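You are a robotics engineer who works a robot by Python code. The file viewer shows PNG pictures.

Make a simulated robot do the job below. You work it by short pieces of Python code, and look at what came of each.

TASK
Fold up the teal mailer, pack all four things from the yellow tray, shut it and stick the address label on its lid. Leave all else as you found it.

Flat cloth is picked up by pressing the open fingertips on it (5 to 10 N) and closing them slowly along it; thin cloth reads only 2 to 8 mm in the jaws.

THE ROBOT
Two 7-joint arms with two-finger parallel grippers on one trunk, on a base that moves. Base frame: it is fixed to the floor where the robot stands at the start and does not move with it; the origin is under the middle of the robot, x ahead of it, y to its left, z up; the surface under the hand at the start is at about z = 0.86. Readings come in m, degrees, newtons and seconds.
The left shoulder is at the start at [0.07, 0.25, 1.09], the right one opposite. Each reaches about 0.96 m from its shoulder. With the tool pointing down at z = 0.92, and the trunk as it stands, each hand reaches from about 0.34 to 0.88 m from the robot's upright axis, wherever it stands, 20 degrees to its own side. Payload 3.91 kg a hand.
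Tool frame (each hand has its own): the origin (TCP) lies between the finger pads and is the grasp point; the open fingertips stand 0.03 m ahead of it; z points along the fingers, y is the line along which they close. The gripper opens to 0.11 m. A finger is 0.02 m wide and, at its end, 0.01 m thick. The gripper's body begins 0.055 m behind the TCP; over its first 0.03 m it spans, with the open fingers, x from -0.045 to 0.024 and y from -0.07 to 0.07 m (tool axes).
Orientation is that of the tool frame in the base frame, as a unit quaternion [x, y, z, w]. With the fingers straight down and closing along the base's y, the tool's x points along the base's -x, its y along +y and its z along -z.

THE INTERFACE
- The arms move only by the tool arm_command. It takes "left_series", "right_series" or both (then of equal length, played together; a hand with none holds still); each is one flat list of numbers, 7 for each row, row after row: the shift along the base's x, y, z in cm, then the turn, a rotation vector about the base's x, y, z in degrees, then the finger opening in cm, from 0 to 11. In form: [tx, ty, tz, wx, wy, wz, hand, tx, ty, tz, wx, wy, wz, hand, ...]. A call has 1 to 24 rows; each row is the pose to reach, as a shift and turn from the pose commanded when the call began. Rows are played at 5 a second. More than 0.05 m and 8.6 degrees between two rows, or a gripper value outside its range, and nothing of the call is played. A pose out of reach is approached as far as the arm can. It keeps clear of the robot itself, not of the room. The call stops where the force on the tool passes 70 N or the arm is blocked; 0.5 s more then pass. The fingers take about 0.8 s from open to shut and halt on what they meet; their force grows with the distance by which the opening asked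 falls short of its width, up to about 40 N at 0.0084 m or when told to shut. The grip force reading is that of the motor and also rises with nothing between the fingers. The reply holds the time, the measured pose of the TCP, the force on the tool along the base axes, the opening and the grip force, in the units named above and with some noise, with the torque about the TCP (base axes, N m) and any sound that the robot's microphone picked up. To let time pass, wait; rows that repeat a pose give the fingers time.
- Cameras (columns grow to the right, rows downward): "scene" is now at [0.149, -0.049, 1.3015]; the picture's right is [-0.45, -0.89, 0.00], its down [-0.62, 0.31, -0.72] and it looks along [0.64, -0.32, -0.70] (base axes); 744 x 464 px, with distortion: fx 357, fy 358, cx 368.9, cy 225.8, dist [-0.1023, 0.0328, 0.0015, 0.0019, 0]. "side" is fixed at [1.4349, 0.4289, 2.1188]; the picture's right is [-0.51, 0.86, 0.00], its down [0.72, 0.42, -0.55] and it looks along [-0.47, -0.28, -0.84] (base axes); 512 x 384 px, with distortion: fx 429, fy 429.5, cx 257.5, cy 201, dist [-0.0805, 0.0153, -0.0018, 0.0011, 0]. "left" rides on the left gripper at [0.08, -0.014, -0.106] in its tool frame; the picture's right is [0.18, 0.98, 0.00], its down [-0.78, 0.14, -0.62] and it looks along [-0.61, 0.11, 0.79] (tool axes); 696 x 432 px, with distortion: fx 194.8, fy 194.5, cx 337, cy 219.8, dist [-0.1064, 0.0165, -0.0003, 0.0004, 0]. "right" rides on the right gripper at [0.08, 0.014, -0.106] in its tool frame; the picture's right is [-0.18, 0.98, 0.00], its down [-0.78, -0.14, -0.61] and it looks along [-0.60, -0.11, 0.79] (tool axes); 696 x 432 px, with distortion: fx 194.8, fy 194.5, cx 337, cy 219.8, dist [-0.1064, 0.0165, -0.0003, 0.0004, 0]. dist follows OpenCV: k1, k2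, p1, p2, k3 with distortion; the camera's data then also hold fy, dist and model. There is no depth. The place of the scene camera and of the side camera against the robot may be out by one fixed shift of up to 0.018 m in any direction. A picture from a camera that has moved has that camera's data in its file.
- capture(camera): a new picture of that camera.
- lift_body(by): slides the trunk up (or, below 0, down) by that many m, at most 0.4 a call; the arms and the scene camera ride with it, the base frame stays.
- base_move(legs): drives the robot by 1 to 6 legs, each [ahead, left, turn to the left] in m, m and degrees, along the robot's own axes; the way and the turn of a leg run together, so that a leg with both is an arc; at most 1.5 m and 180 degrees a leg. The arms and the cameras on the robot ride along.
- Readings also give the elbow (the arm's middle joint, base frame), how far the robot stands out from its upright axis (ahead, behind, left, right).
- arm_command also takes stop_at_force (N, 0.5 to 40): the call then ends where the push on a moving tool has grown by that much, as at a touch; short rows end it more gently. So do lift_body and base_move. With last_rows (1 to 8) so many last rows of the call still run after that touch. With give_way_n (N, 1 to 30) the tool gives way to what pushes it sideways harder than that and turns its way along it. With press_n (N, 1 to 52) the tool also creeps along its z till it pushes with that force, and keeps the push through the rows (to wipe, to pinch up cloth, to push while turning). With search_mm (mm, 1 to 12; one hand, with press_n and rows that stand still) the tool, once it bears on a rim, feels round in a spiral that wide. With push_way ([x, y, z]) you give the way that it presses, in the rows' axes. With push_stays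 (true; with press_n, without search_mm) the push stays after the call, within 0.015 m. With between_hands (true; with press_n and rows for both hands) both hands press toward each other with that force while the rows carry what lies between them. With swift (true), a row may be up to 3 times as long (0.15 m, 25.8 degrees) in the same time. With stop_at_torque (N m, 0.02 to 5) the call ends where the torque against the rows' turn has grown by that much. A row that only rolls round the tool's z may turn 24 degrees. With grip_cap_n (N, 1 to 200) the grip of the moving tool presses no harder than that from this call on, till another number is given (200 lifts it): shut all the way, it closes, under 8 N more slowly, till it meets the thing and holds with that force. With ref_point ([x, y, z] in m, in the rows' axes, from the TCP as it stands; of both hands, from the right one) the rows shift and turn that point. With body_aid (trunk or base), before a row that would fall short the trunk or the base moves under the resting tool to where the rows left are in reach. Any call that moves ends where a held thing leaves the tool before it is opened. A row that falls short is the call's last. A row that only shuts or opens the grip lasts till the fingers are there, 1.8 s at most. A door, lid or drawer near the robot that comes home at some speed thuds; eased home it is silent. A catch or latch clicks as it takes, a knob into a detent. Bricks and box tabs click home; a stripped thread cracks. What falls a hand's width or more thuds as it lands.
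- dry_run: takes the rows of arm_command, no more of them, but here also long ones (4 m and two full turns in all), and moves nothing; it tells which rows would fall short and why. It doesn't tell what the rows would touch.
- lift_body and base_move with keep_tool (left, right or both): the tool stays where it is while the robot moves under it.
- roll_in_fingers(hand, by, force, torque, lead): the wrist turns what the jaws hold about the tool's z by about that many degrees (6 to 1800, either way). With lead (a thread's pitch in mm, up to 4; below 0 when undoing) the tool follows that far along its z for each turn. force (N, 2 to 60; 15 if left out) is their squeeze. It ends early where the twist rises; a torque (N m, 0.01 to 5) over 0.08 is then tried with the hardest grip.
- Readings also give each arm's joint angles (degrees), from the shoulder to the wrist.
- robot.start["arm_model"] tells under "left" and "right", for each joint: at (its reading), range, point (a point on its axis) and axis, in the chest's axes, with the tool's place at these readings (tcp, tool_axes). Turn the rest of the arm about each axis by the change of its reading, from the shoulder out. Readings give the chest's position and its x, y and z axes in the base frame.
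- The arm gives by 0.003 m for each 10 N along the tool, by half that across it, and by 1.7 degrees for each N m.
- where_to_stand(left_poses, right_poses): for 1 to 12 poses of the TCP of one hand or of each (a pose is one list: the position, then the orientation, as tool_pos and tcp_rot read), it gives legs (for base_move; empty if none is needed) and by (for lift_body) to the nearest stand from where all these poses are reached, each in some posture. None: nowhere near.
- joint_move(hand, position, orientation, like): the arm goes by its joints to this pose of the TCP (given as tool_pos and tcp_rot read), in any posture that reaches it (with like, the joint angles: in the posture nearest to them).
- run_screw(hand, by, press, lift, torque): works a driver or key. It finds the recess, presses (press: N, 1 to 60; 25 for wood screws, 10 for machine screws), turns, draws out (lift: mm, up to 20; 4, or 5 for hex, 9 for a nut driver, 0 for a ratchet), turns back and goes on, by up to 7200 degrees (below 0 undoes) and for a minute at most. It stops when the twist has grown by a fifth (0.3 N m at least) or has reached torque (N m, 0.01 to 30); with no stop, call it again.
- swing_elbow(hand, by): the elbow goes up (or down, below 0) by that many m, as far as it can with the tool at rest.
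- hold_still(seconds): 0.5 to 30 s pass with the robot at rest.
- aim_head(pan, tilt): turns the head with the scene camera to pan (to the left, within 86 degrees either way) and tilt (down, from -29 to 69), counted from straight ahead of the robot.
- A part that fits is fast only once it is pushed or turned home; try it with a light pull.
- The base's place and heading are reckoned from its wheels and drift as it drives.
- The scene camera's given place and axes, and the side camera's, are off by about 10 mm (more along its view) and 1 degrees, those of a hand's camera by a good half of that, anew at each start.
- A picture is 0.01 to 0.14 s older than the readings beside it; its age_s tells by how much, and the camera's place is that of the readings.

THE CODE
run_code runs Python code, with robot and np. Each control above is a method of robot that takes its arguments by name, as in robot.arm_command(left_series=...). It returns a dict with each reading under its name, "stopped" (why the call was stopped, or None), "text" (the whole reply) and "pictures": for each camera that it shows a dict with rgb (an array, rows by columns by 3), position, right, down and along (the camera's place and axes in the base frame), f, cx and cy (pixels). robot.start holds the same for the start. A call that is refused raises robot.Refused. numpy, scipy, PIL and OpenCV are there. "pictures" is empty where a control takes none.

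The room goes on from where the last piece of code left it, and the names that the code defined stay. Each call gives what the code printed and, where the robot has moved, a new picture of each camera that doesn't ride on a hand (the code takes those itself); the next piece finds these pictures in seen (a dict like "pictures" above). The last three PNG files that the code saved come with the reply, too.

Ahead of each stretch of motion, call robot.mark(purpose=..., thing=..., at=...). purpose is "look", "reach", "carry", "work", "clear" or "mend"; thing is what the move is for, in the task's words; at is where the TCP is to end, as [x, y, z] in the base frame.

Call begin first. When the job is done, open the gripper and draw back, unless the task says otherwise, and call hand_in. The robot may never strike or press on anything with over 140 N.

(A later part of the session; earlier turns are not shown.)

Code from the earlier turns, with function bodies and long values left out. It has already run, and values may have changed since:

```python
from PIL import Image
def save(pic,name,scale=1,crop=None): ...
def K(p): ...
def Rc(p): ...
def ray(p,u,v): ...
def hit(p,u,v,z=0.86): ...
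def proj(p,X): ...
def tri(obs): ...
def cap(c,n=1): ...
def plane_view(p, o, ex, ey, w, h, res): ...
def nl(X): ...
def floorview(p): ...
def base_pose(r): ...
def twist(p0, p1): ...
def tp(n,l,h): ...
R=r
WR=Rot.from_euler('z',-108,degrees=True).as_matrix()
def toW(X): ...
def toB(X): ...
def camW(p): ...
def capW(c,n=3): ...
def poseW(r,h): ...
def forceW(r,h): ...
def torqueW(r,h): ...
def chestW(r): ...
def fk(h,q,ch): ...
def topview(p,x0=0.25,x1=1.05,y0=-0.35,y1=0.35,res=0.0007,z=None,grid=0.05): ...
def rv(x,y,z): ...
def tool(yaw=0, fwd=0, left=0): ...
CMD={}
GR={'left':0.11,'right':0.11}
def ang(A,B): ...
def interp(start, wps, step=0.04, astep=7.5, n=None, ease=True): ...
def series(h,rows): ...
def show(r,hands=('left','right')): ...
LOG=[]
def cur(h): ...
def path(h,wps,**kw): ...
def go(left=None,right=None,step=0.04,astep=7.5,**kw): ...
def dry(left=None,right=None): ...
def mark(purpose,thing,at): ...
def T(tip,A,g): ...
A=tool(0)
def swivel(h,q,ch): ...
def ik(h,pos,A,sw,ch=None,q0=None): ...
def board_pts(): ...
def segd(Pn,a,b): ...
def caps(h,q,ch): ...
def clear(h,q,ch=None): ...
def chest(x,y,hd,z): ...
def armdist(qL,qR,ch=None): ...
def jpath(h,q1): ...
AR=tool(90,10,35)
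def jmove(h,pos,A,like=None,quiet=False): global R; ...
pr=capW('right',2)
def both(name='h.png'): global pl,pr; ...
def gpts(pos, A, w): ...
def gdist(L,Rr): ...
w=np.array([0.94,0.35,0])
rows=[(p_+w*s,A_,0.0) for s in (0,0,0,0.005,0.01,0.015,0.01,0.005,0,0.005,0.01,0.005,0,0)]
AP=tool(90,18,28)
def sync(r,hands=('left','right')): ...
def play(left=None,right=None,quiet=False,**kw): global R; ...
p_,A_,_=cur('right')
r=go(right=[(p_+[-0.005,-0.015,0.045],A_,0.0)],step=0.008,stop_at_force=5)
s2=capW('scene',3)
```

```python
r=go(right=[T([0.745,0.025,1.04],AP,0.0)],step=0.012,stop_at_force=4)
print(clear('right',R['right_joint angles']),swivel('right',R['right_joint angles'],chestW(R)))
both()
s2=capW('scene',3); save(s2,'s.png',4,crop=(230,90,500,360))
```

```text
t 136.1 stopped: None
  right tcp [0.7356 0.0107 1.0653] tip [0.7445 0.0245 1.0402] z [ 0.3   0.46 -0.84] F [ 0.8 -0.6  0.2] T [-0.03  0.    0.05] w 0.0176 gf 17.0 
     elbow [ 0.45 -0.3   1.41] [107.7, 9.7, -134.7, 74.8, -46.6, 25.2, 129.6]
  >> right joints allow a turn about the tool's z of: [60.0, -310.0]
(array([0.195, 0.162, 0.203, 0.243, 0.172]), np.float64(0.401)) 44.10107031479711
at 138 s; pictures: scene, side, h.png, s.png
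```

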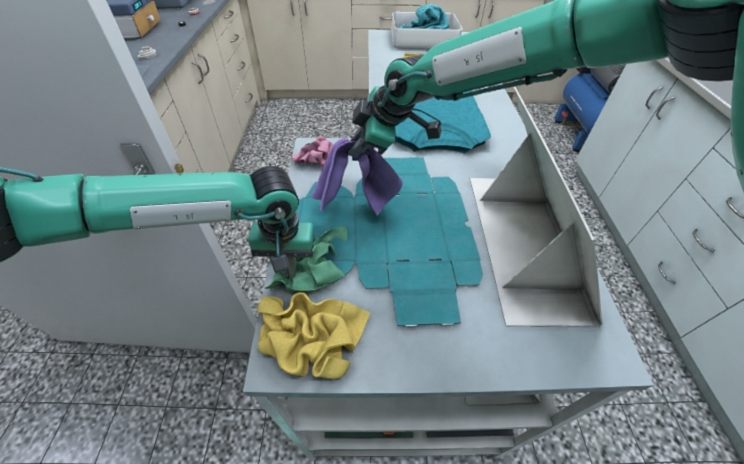

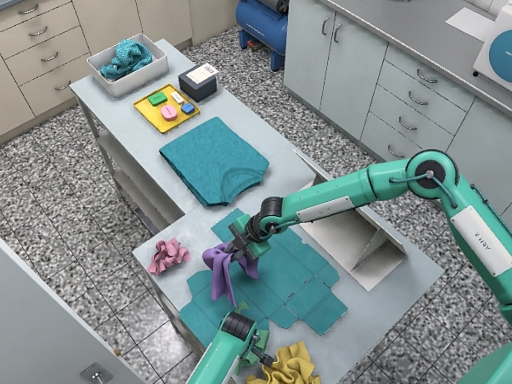

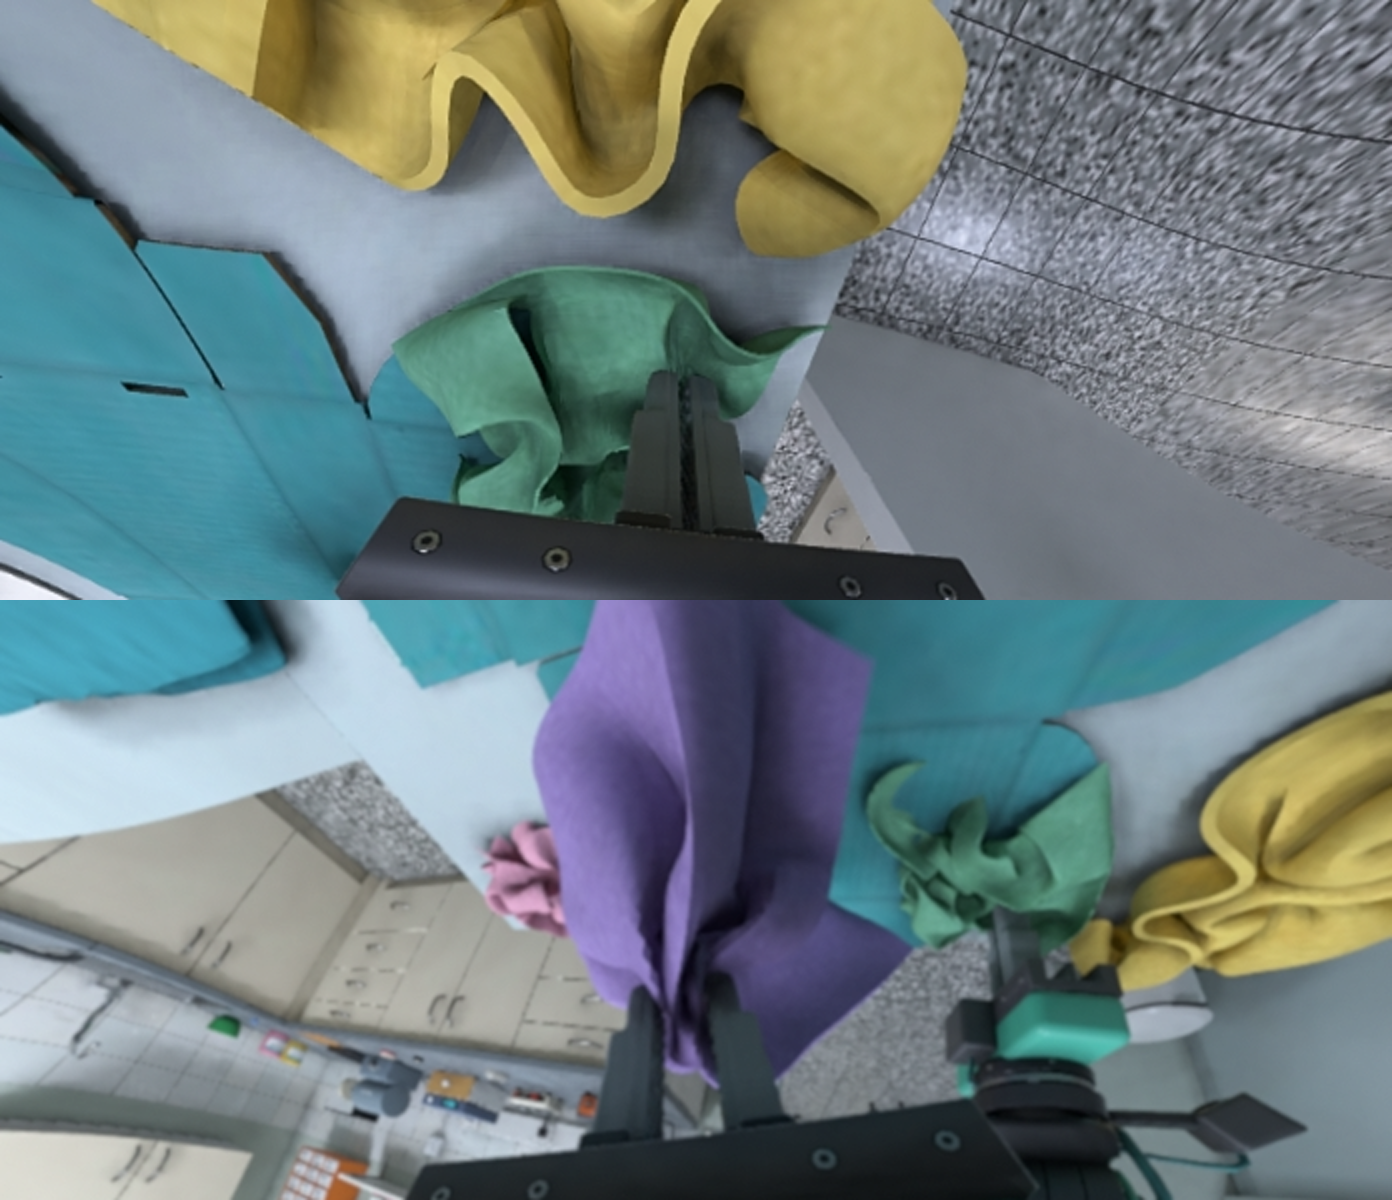

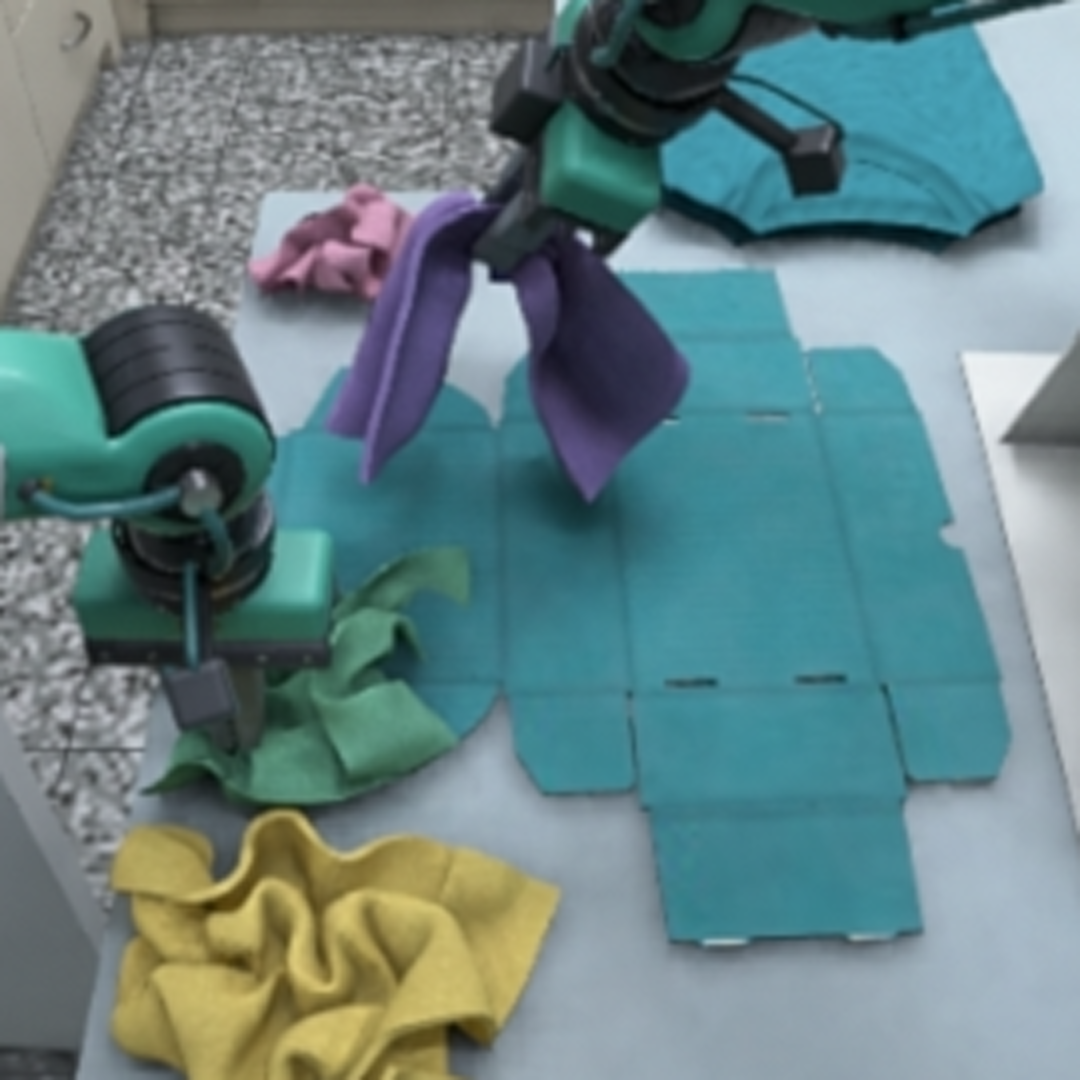

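```python
def check(h,rows,sws=(25,45),every=2):
    o='left' if h=='right' else 'right'
    for sw in sws:
        q=np.array(R[h+'_joint angles']); out=[]
        for p,A_,g in rows[::-1][::every][::-1]:
            q,e=ik(h,p,A_,sw,q0=q); c,d=clear(h,q); qq={h:q,o:R[o+'_joint angles']}
            out.append('%.2f(%d)%s'%((c.min() if h=='right' else min(d,c.min())),c.argmin(),'!' if e>0.05 else ''))
        print('sw',sw,' '.join(out),q.round(0))
AK=tool(90,25,5)
wp=[T([0.58,-0.04,1.04],tool(90,18,20),0.0),T([0.42,-0.13,1.02],tool(90,25,10),0.0),T([0.395,-0.21,0.95],AK,0.0),T([0.395,-0.29,0.895],AK,0.0)]
rows=path('right',wp); check('right',rows,sws=(10,25,45)); dry(right=rows)
```

```text
sw 10 0.09(1) 0.09(1) 0.05(1) 0.02(1)! 0.06(1)! 0.07(4) 0.06(3) 0.04(3) [  48.   74.  -91.  137. -154.   60.  170.]
sw 25 0.12(1) 0.12(1) 0.05(1)! 0.02(1)! 0.06(1)! 0.07(4)! 0.06(3) 0.04(3) [  55.   74.  -99.  137. -155.   59.  172.]
sw 45 0.15(4) 0.13(4) 0.10(4)! 0.07(4)! 0.06(1)! 0.07(4)! 0.06(3)! 0.04(3) [  56.   74.  -99.  137. -155.   59.  172.]
every row is in reach
at 138 s; pictures: scene, side
```

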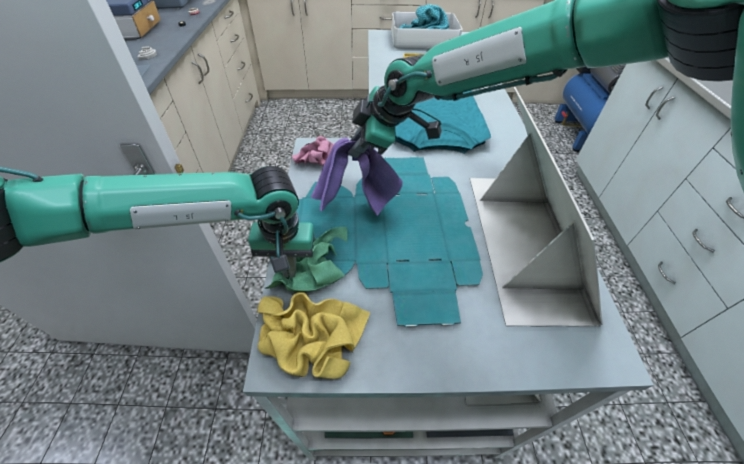

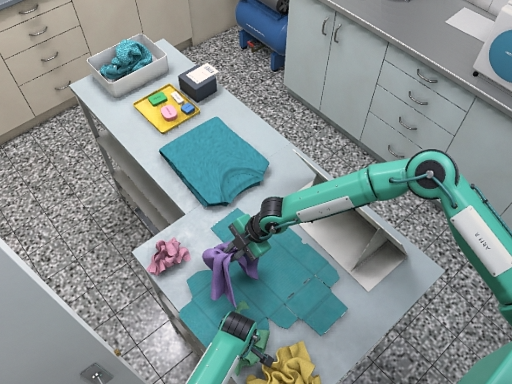

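```python
for yw in (120,140):
    AK=tool(yw,20,5)
    wp=[T([0.58,-0.04,1.04],tool((90+yw)/2+10,12,20),0.0),T([0.42,-0.13,1.02],tool(yw,14,10),0.0),T([0.395,-0.21,0.95],AK,0.0),T([0.395,-0.29,0.895],AK,0.0)]
    rows=path('right',wp); check('right',rows,sws=(10,25,45))
```

```text
sw 10 0.09(1) 0.09(1) 0.09(1) 0.08(1) 0.06(4) 0.03(4) 0.02(4) 0.01(4) [  55.   73.  -95.  135. -145.   61.  137.]
sw 25 0.12(1) 0.12(1) 0.11(4) 0.09(4) 0.06(4) 0.03(4) 0.02(4) 0.01(4) [  91.   67. -136.  135. -149.   53.  151.]
sw 45 0.15(4) 0.13(4) 0.11(4) 0.09(4) 0.06(4) 0.03(4) 0.02(4) 0.01(4) [ 100.   62. -147.  135. -151.   49.  158.]
sw 10 0.09(1) 0.09(1) 0.09(1) 0.08(1) 0.08(1) 0.03(4) 0.01(4) -0.01(4) [  55.   73.  -95.  135. -145.   61.  117.]
sw 25 0.12(1) 0.12(1) 0.12(1) 0.10(4) 0.08(4) 0.03(4) 0.01(4) -0.01(4) [  91.   67. -136.  135. -149.   53.  131.]
sw 45 0.15(4) 0.14(4) 0.13(4) 0.10(4) 0.08(4) 0.03(4) 0.01(4) -0.01(4) [ 100.   62. -147.  135. -151.   49.  138.]
at 138 s; pictures: none, as the robot has not moved
```

```python
for yw,lf in ((110,-12),(120,-18)):
    AK=tool(yw,24,lf)
    wp=[T([0.58,-0.04,1.04],tool(115,12,20),0.0),T([0.41,-0.13,1.02],tool(120,16,5),0.0),T([0.39,-0.22,0.95],AK,0.0),T([0.39,-0.30,0.895],AK,0.0)]
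    rows=path('right',wp); check('right',rows,sws=(10,25,45))
```

```text
sw 10 0.09(1) 0.09(1) 0.09(1) 0.08(1) 0.07(4) 0.05(4) 0.05(4) 0.04(4) [  65.   63. -110.  137. -156.   82.  159.]
sw 25 0.12(1) 0.12(1) 0.11(4) 0.09(4) 0.07(4) 0.05(4) 0.05(4) 0.04(4) [  87.   56. -136.  137. -155.   76.  172.]
sw 45 0.15(4) 0.13(4) 0.11(4) 0.09(4) 0.07(4) 0.05(4)! 0.05(4) 0.04(4) [  87.   56. -136.  137. -155.   76.  172.]
sw 10 0.09(1) 0.09(1) 0.09(1) 0.08(1) 0.07(4) 0.06(1) 0.05(1) 0.04(4) [  68.   58. -114.  137. -156.   90.  152.]
sw 25 0.12(1) 0.12(1) 0.11(4) 0.09(4) 0.07(4) 0.06(4) 0.05(1) 0.04(4) [  87.   50. -136.  137. -152.   83.  165.]
sw 45 0.15(4) 0.13(4) 0.11(4) 0.09(4) 0.07(4) 0.06(4) 0.05(1) 0.04(4) [  94.   45. -145.  137. -151.   79.  172.]
at 138 s; pictures: none, as the robot has not moved
```

```python
AK=tool(120,24,-15)
wp=[T([0.58,-0.04,1.04],tool(115,12,20),0.0),T([0.41,-0.13,1.02],tool(120,16,5),0.0),T([0.39,-0.22,0.95],AK,0.0),T([0.39,-0.295,0.895],AK,0.0)]
r=go(right=wp,step=0.035)
print(clear('right',R['right_joint angles']),swivel('right',R['right_joint angles'],chestW(R)))
both()
```

```text
t 142.6 stopped: None
  right tcp [ 0.3785 -0.2855  0.9207] tip [ 0.3905 -0.2932  0.8943] z [ 0.4  -0.26 -0.88] F [ 1.  -0.3  0.4] T [ 0.08 -0.05 -0.11] w 0.0155 gf 18.2 
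     elbow [ 0.28 -0.58  1.23] [72.0, 57.9, -118.7, 137.3, -154.9, 86.2, 154.6]
  >> right joints allow a turn about the tool's z of: [40.0, -340.0]
(array([0.222, 0.07 , 0.092, 0.099, 0.039]), np.float64(0.703)) 12.595085215202076
at 143 s; pictures: scene, side, h.png
```

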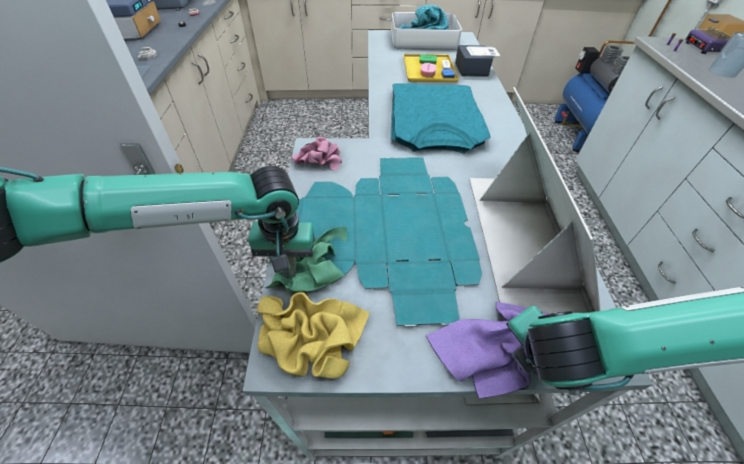

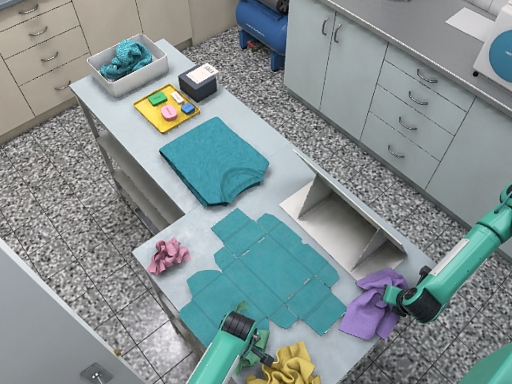

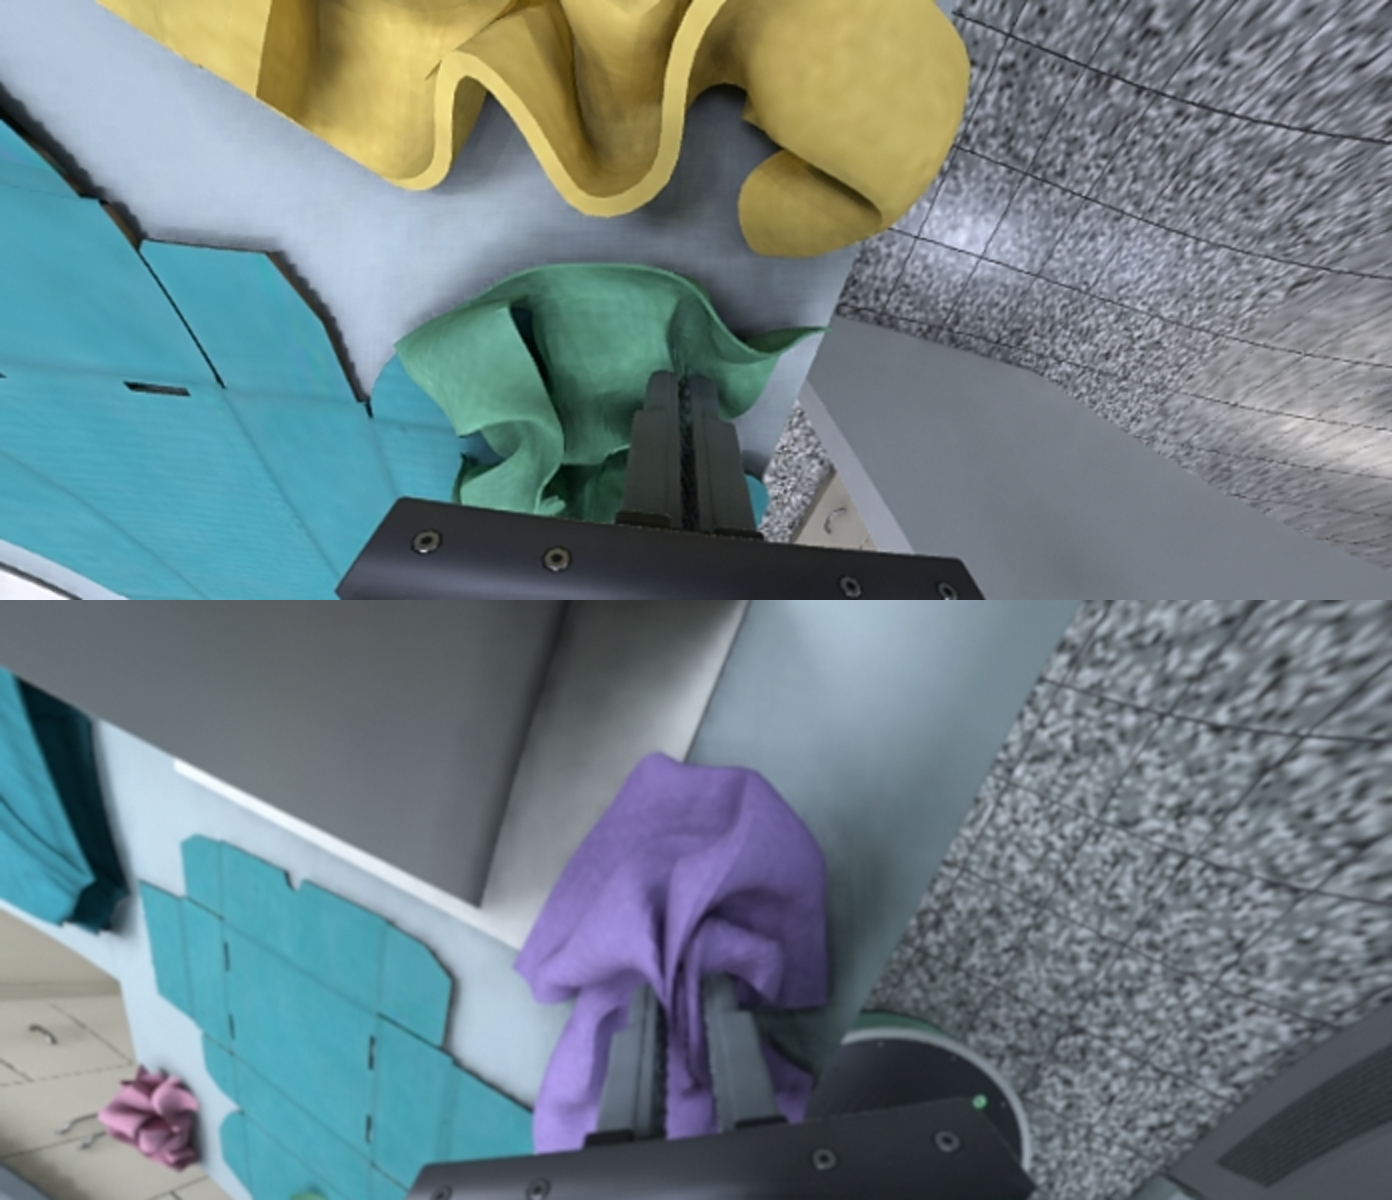

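```python
AH=tool(150,38,5)
wp=[T([0.385,-0.26,0.95],AK,0.045),T([0.42,-0.17,0.95],tool(140,30,0),0.03),T([0.495,-0.125,0.885],AH,0.0)]
check('right',path('right',wp),sws=(5,12,25))
r=go(right=[T([0.39,-0.297,0.886],AK,0.0)],quiet=True)
mark('clear','purple cloth',[0.385,-0.26,0.97])
p_,A_,_=cur('right')
r=play(right=[(p_,A_,0.03),(p_,A_,0.045),(p_,A_,0.045)],grip_cap_n=200,quiet=True)
mark('reach','teal mailer, to hold it down',[0.48,-0.125,0.89])
r=go(right=wp,step=0.03)
print(clear('right',R['right_joint angles']),swivel('right',R['right_joint angles'],chestW(R)))
s2=capW('scene',3)
Image.fromarray(topview(s2,x0=0.3,x1=1.0,y0=-0.45,y1=0.28,res=0.0007)).save('a.png')
```

```text
sw 5 0.04(4) 0.04(4) 0.05(1) 0.02(1) -0.01(1)! [  76.   37. -121.  124. -164.   71.  143.]
sw 12 0.04(4) 0.04(4) 0.05(1) 0.02(1) -0.01(1) [  79.   36. -124.  124. -164.   71.  146.]
sw 25 0.04(4) 0.04(4) 0.06(1) 0.02(1) -0.01(1) [  86.   30. -133.  124. -163.   68.  155.]
t 147.4 stopped: None
  right tcp [ 0.476  -0.1285  0.9097] tip [ 0.4945 -0.1259  0.8862] z [ 0.62  0.09 -0.78] F [ 0.8 -0.5  0.3] T [-0.02 -0.01  0.02] w 0.0002 gf 30.3 
     elbow [ 0.41 -0.46  1.26] [84.1, 32.6, -130.1, 124.7, -164.2, 69.5, 151.7]
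  >> right joints allow a turn about the tool's z of: [30.0, -340.0]
(array([ 0.114, -0.01 ,  0.145,  0.146,  0.134]), np.float64(0.557)) 21.37073610700233
at 147 s; pictures: scene, side, a.png
```

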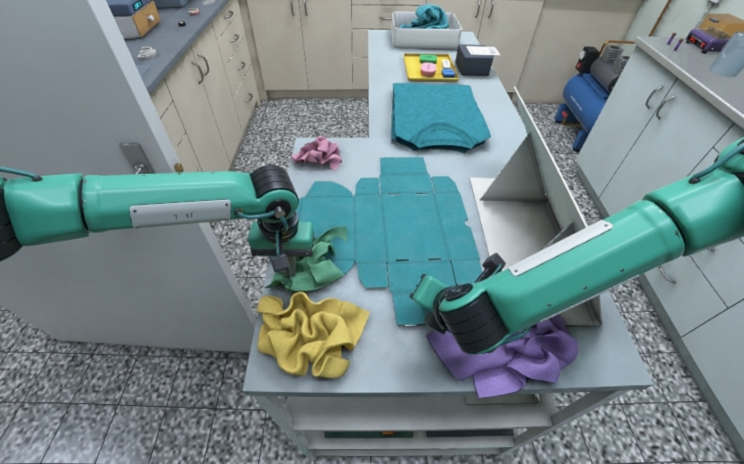

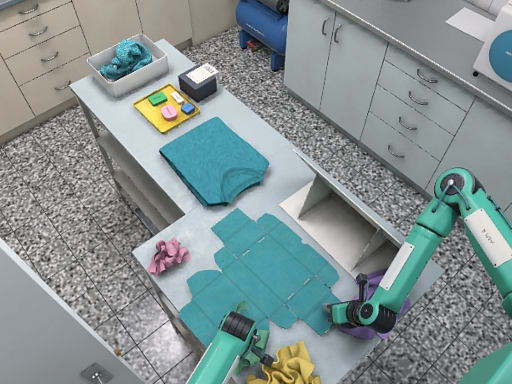

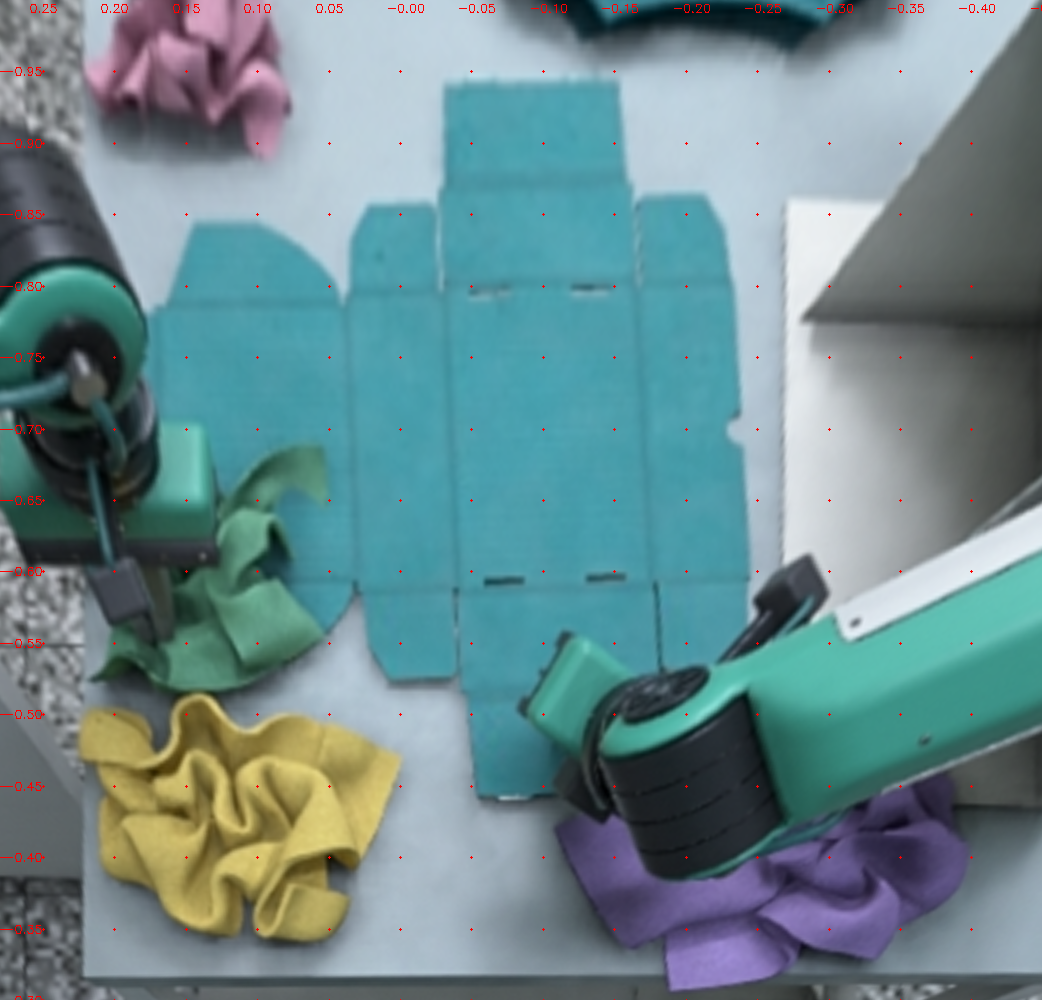

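```python
testsR=[([0.49,-0.12,0.862],tool(150,35,5)),([0.68,-0.02,0.862],tool(90,10,35)),([0.60,-0.10,0.862],tool(150,15,10)),([0.55,-0.12,0.862],tool(180,0,0)),([0.45,-0.12,0.862],tool(180,0,0)),([0.58,-0.17,0.90],tool(120,0,0)),([0.55,-0.17,0.90],tool(120,0,20))]
testsL=[([0.79,0.09,0.89],tool(0,20,0)),([0.62,0.12,0.95],tool(90,30,-60)),([0.70,-0.1,0.86],tool(0,10,-10)),([0.55,-0.22,0.86],tool(90,0,-8)),([0.80,-0.1,0.86],tool(0,0,0))]
for cand in [(0,0,0,1.31),(0,0.10,-8,1.31),(0,0.15,-12,1.31),(0.0,0.20,-16,1.31),(0.0,0.20,-8,1.31),(0.0,0.15,-12,1.38)]:
    ch=chest(*cand); o=[]
    for h,ts in (('right',testsR),('left',testsL)):
        s=[]
        for tipp,Ar in ts:
            p,_,_=T(tipp,Ar,0); q,e=ik(h,p,Ar,22 if h=='right' else 3,ch,q0=[85,25,-120,85,-100,60,90] if h=='right' else [75,25,-98,85,-100,70,-80]); c,d=clear(h,q,ch)
            s.append('%.2f%s/%d'%(c.min() if h=='right' else d,'!' if e>0.05 else '',q[3]))
        o.append(' '.join(s))
    print(cand,'R:',o[0],' L:',o[1])
```

```text
(0, 0, 0, 1.31) R: -0.02/120 -0.03/71 -0.01/96 0.00/94 0.00/111 0.01/94 -0.04/100  L: 0.21/55 0.18/96 0.29/50 0.34/57 0.39!/5
(0, 0.1, -8, 1.31) R: 0.03/118 -0.01/65 -0.00/91 0.01/91 0.01/109 0.01/88 -0.04/91  L: 0.17/56 0.18/103 0.26/43 0.35/42 0.35!/5
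(0, 0.15, -12, 1.31) R: 0.06/115 0.01/59 0.01/87 0.02/87 0.03/106 0.02/83 -0.03/86  L: 0.16/56 0.18/104 0.26/37 0.36!/32 0.33!/5
(0.0, 0.2, -16, 1.31) R: 0.08/112 0.04/52 0.02/82 0.04/83 0.05/102 0.03/77 -0.02/78  L: 0.14/54 0.17/105 0.27/28 0.35!/29 0.31!/5
(0.0, 0.2, -8, 1.31) R: 0.08/117 0.02/63 0.02/90 0.03/90 0.04/108 0.03/85 -0.03/86  L: 0.18/39 0.18/99 0.31!/18 0.32!/39 0.30!/10
(0.0, 0.15, -12, 1.38) R: 0.08!/107 0.04/48 0.02/80 0.04/80 0.04/99 0.03/77 -0.02/79  L: 0.17/46 0.18/96 0.32/17 0.37!/28 0.33!/6
at 147 s; pictures: none, as the robot has not moved
```

```python
def baseW(r):
    x,y,h=r['robot x, y, heading']; p=toW([x,y,0]); return np.array([p[0],p[1],h+108])
def drive(goals,**kw):
    global R
    way=[baseW(R)]+[np.array(g,float) for g in goals]
    legs=[twist(way[i],way[i+1]) for i in range(len(goals))]
    r=robot.base_move(legs=legs,**kw); R=r; LOG.append(r); sync(r); show(r); print('base',baseW(r)); return r
print(baseW(R))
r=drive([(0.0,0.15,-12)],keep_tool='left')
AH=tool(140,35,5)
wp=[T([0.49,-0.115,0.885],AH,0.0)]
check('right',path('right',wp),sws=(12,22),every=1)
```

```text
[-0.0001 -0.0001  0.    ]
t 151.1 stopped: None
  left tcp [0.5516 0.1524 0.9033] tip [0.551  0.1533 0.8733] z [-0.02  0.03 -1.  ] F [-0.6  0.3 -0.4] T [0.04 0.02 0.01] w 0.0026 gf 38.5 
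     elbow [0.49 0.5  1.2 ] [72.6, 31.2, -98.9, 98.0, -107.0, 76.6, -97.2]
  right tcp [ 0.4385 -0.0737  0.9092] tip [ 0.4571 -0.075   0.8857] z [ 0.62 -0.04 -0.78] F [ 0.  -0.7 -0.1] T [ 0.03 -0.01 -0.01] w 0.0002 gf 31.3 
     elbow [ 0.31 -0.38  1.26] [84.0, 32.7, -130.1, 124.7, -164.1, 69.4, 151.6]
base [ -0.0036   0.1491 -12.2   ]
sw 12 0.08(1) 0.07(1) [  75.   47. -114.  119. -157.   54.  129.]
sw 22 0.07(1) 0.06(1) [  85.   43. -127.  119. -159.   50.  140.]
at 151 s; pictures: scene, side
```

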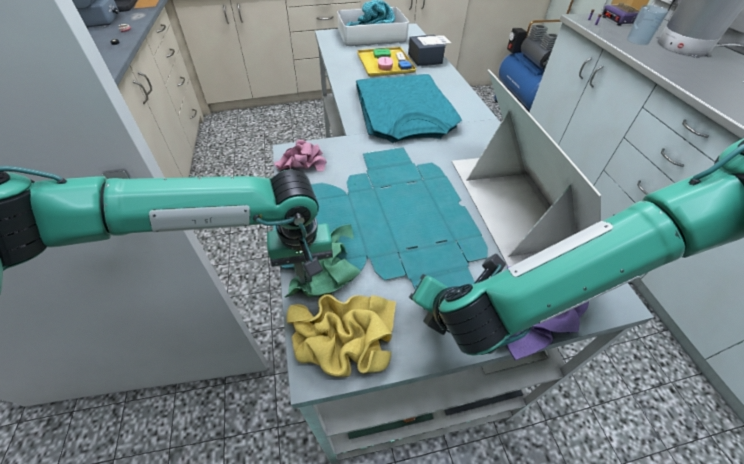

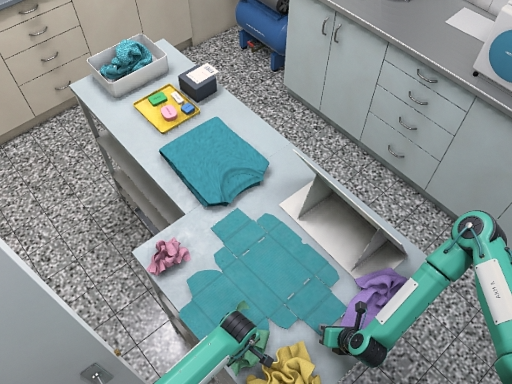

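```python
def safe(h,wp,sw=None,lim=0.015,**kw):
    rows=path(h,wp,**kw); sw0=swivel(h,R[h+'_joint angles'],chestW(R)); worst=9; bad=False
    for s in ([sw0-10,sw0] if sw is None else sw):
        q=np.array(R[h+'_joint angles'])
        for p,A_,g in rows:
            q,e=ik(h,p,A_,s,q0=q); c,d=clear(h,q); worst=min(worst,c.min(),d); bad|=e>0.08
    print('safe',h,'clear',round(worst,3),'ik trouble',bad,'q',q.round(0))
    assert worst>lim,'too close'
AH=tool(178,35,0)
wp=[T([0.50,-0.11,0.895],tool(165,35,0),0.05),T([0.525,-0.12,0.878],AH,0.075)]
safe('right',wp)
r=go(right=wp,step=0.025,quiet=True)
r=play(right=[cur('right')]*6,press_n=16,push_way=[0,0,-1],push_stays=True)
mark('work','mailer lid and back wall, raised',[0.585,0.10,1.0])
r=go(left=[T([0.565,0.14,0.91],A,0.0),T([0.585,0.125,0.96],A,0.0),T([0.59,0.10,1.0],A,0.0)],step=0.012,stop_at_force=8)
both()
s2=capW('scene',3); save(s2,'s.png',4,crop=(250,110,520,380))
```

```text
safe right clear 0.041 ik trouble False q [  84.   38. -125.  113. -155.   53.   98.]
t 154.2 stopped: None
  right tcp [ 0.5066 -0.1209  0.8929] tip [ 0.5241 -0.1212  0.8685] z [ 0.58 -0.01 -0.81] F [-0.8 -0.2 16.4] T [-0.56 -0.09 -0.05] w 0.0754 gf 0.1 
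     elbow [ 0.28 -0.4   1.25] [82.2, 38.3, -123.9, 112.7, -156.8, 54.4, 98.0]
  >> right joints allow a turn about the tool's z of: [130.0, -290.0]
t 161.2 stopped: None
  left tcp [0.5872 0.1015 1.0324] tip [0.587  0.1015 1.0024] z [-0.01 -0.   -1.  ] F [-0.5 -0.2 -2.7] T [-0.01  0.06 -0.02] w 0.0026 gf 38.4 
     elbow [0.5  0.46 1.26] [82.1, 26.7, -91.9, 95.0, -97.4, 85.1, -99.3]
  >> left joints allow a turn about the tool's z of: [70.0, -270.0]
at 161 s; pictures: scene, side, h.png, s.png
```

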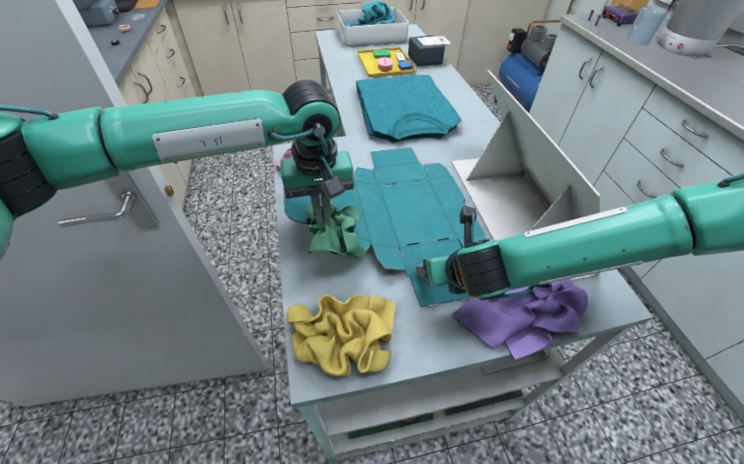

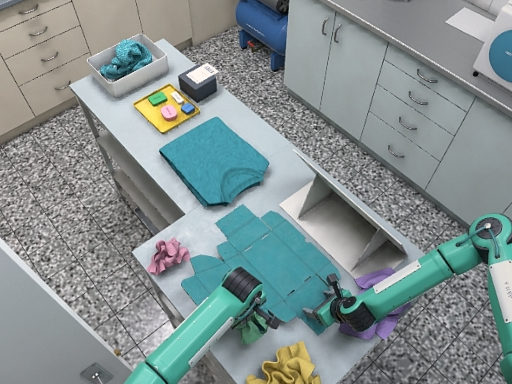

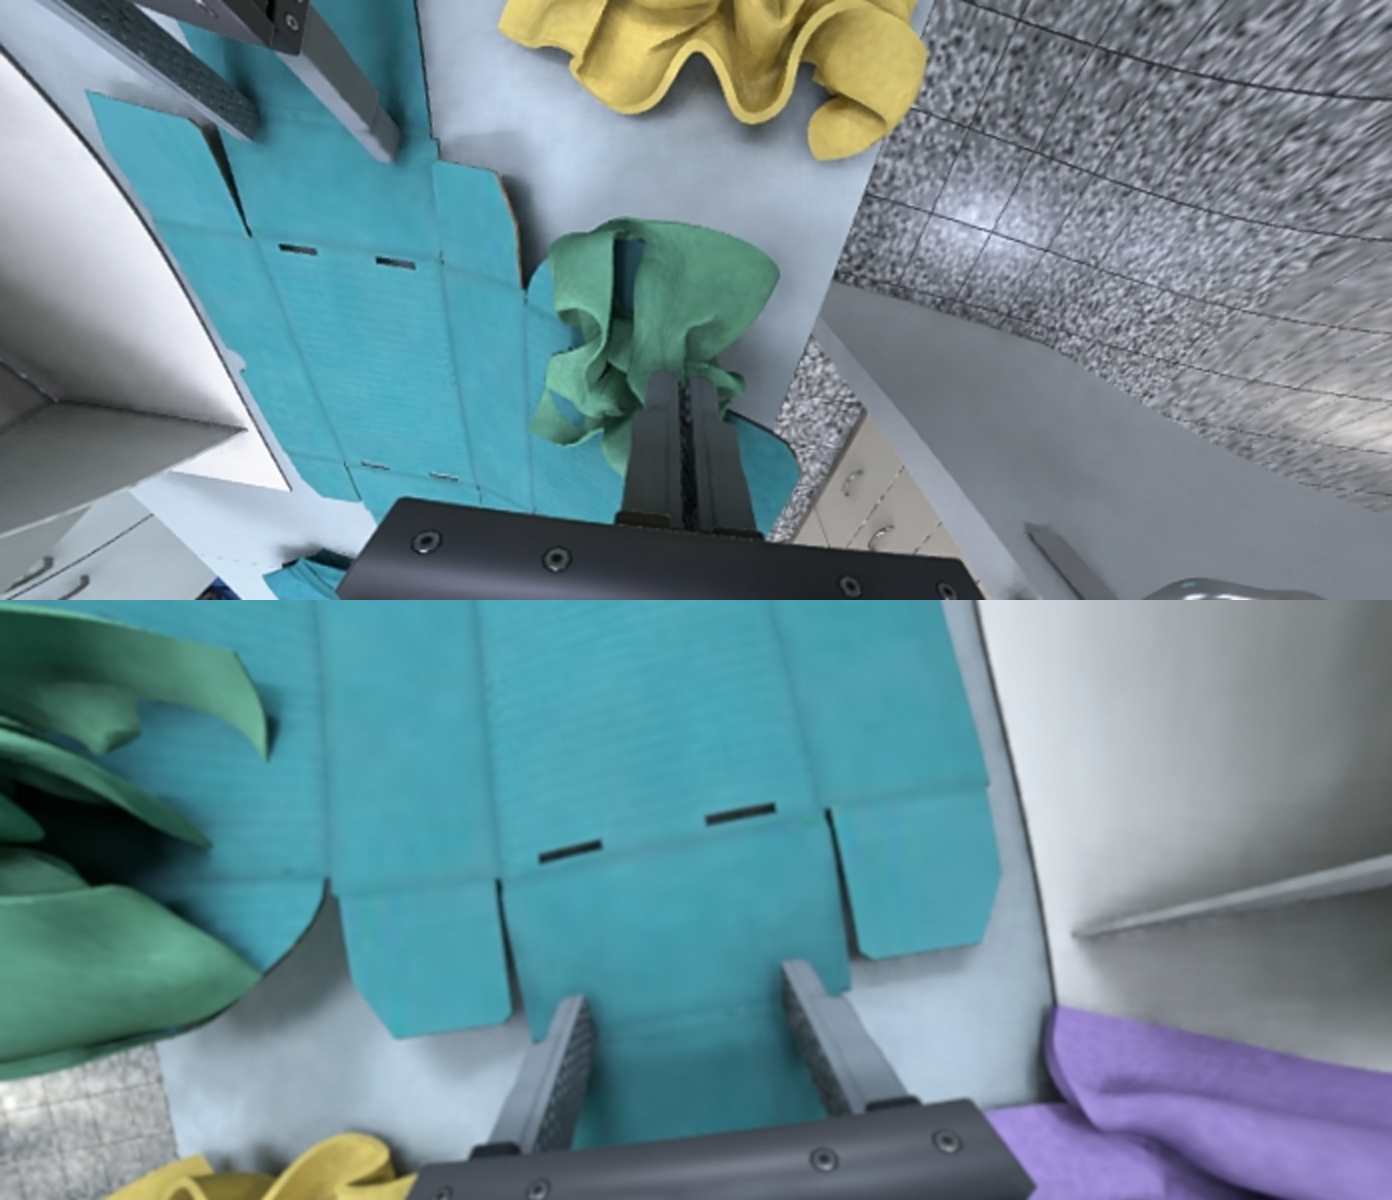

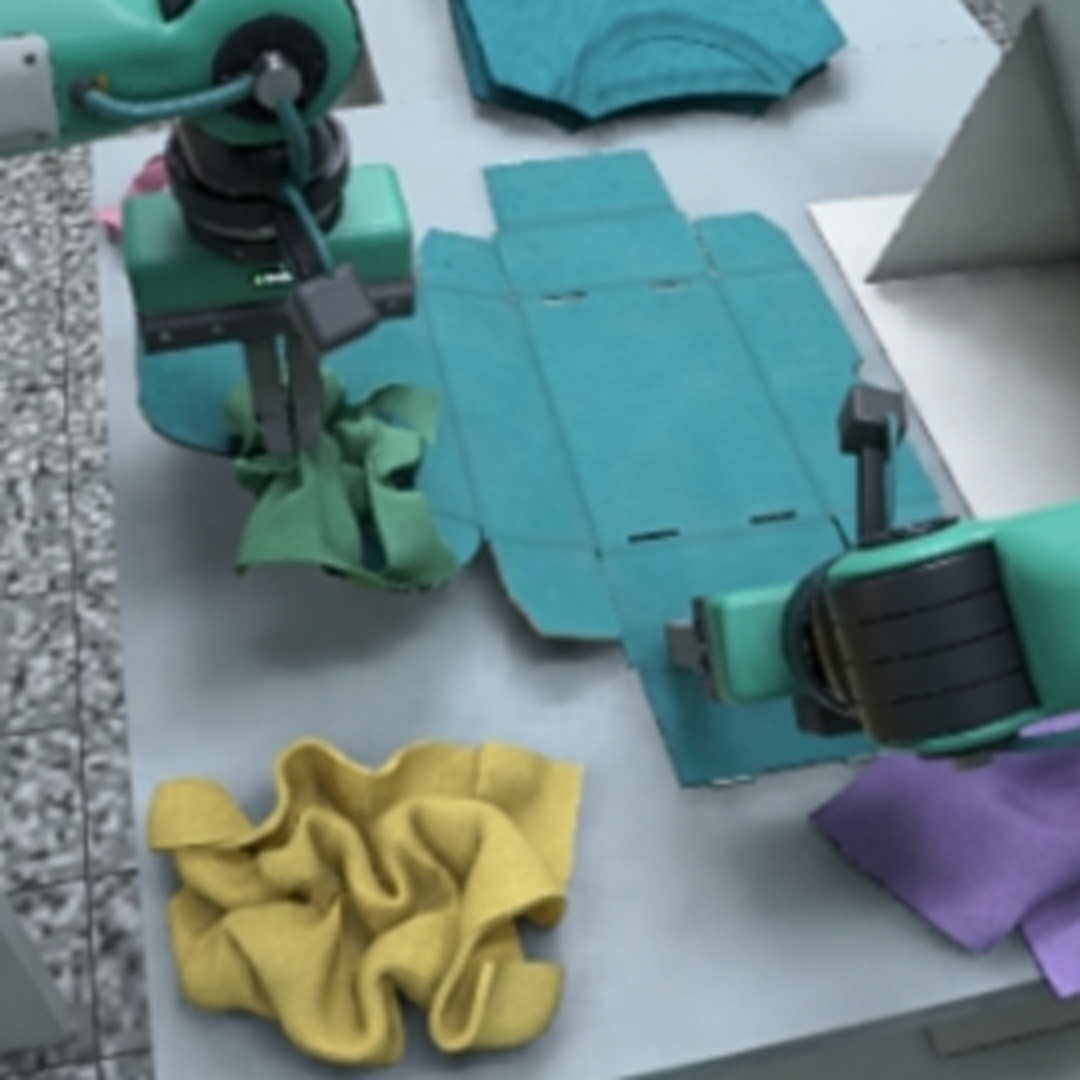

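```python
def lidtip(th,phi,x=0.595,yc=-0.048,ra=0.158,L=0.068):
    th,phi=np.radians([th,phi])
    return [x,yc+ra*np.cos(th)-L*np.sin(phi),0.862+ra*np.sin(th)+L*np.cos(phi)]
wp=[T(lidtip(t,f),A,0.0) for t,f in ((45,12),(60,28),(75,42),(90,56))]
print([w[0] for w in wp]); safe('left',wp)
r=go(left=wp,step=0.014,stop_at_force=6)
show(r,('right',))
both()
s2=capW('scene',3); save(s2,'s.png',4,crop=(250,60,520,330))
```

```text
[array([0.595 , 0.0496, 1.0702]), array([ 0.595 , -0.0009,  1.0889]), array([ 0.595 , -0.0526,  1.0952]), array([ 0.595 , -0.1044,  1.088 ])]
safe left clear 0.122 ik trouble False q [  87.   -4.  -90.   62.  -92.   88. -102.]
t 170.6 stopped: None
  left tcp [ 0.5931 -0.1028  1.0881] tip [ 0.5931 -0.1027  1.0581] z [ 0.  0. -1.] F [-1.   1.1 -0.1] T [0.1  0.07 0.  ] w 0.0026 gf 39.0 
     elbow [0.5  0.26 1.28] [86.8, -3.0, -89.2, 64.0, -93.6, 89.4, -101.0]
  >> left joints allow a turn about the tool's z of: [70.0, -270.0]
t 170.6 stopped: None
  right tcp [ 0.5088 -0.1221  0.8926] tip [ 0.5264 -0.1224  0.8683] z [ 0.58 -0.01 -0.81] F [ 1.8 -0.6 15.3] T [-0.61 -0.23  0.08] w 0.0749 gf 0.1 
     elbow [ 0.28 -0.41  1.25] [82.2, 38.3, -123.9, 112.7, -157.2, 54.3, 97.9]
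  >> left joints allow a turn about the tool's z of: [70.0, -270.0]
at 171 s; pictures: scene, side, h.png, s.png
```

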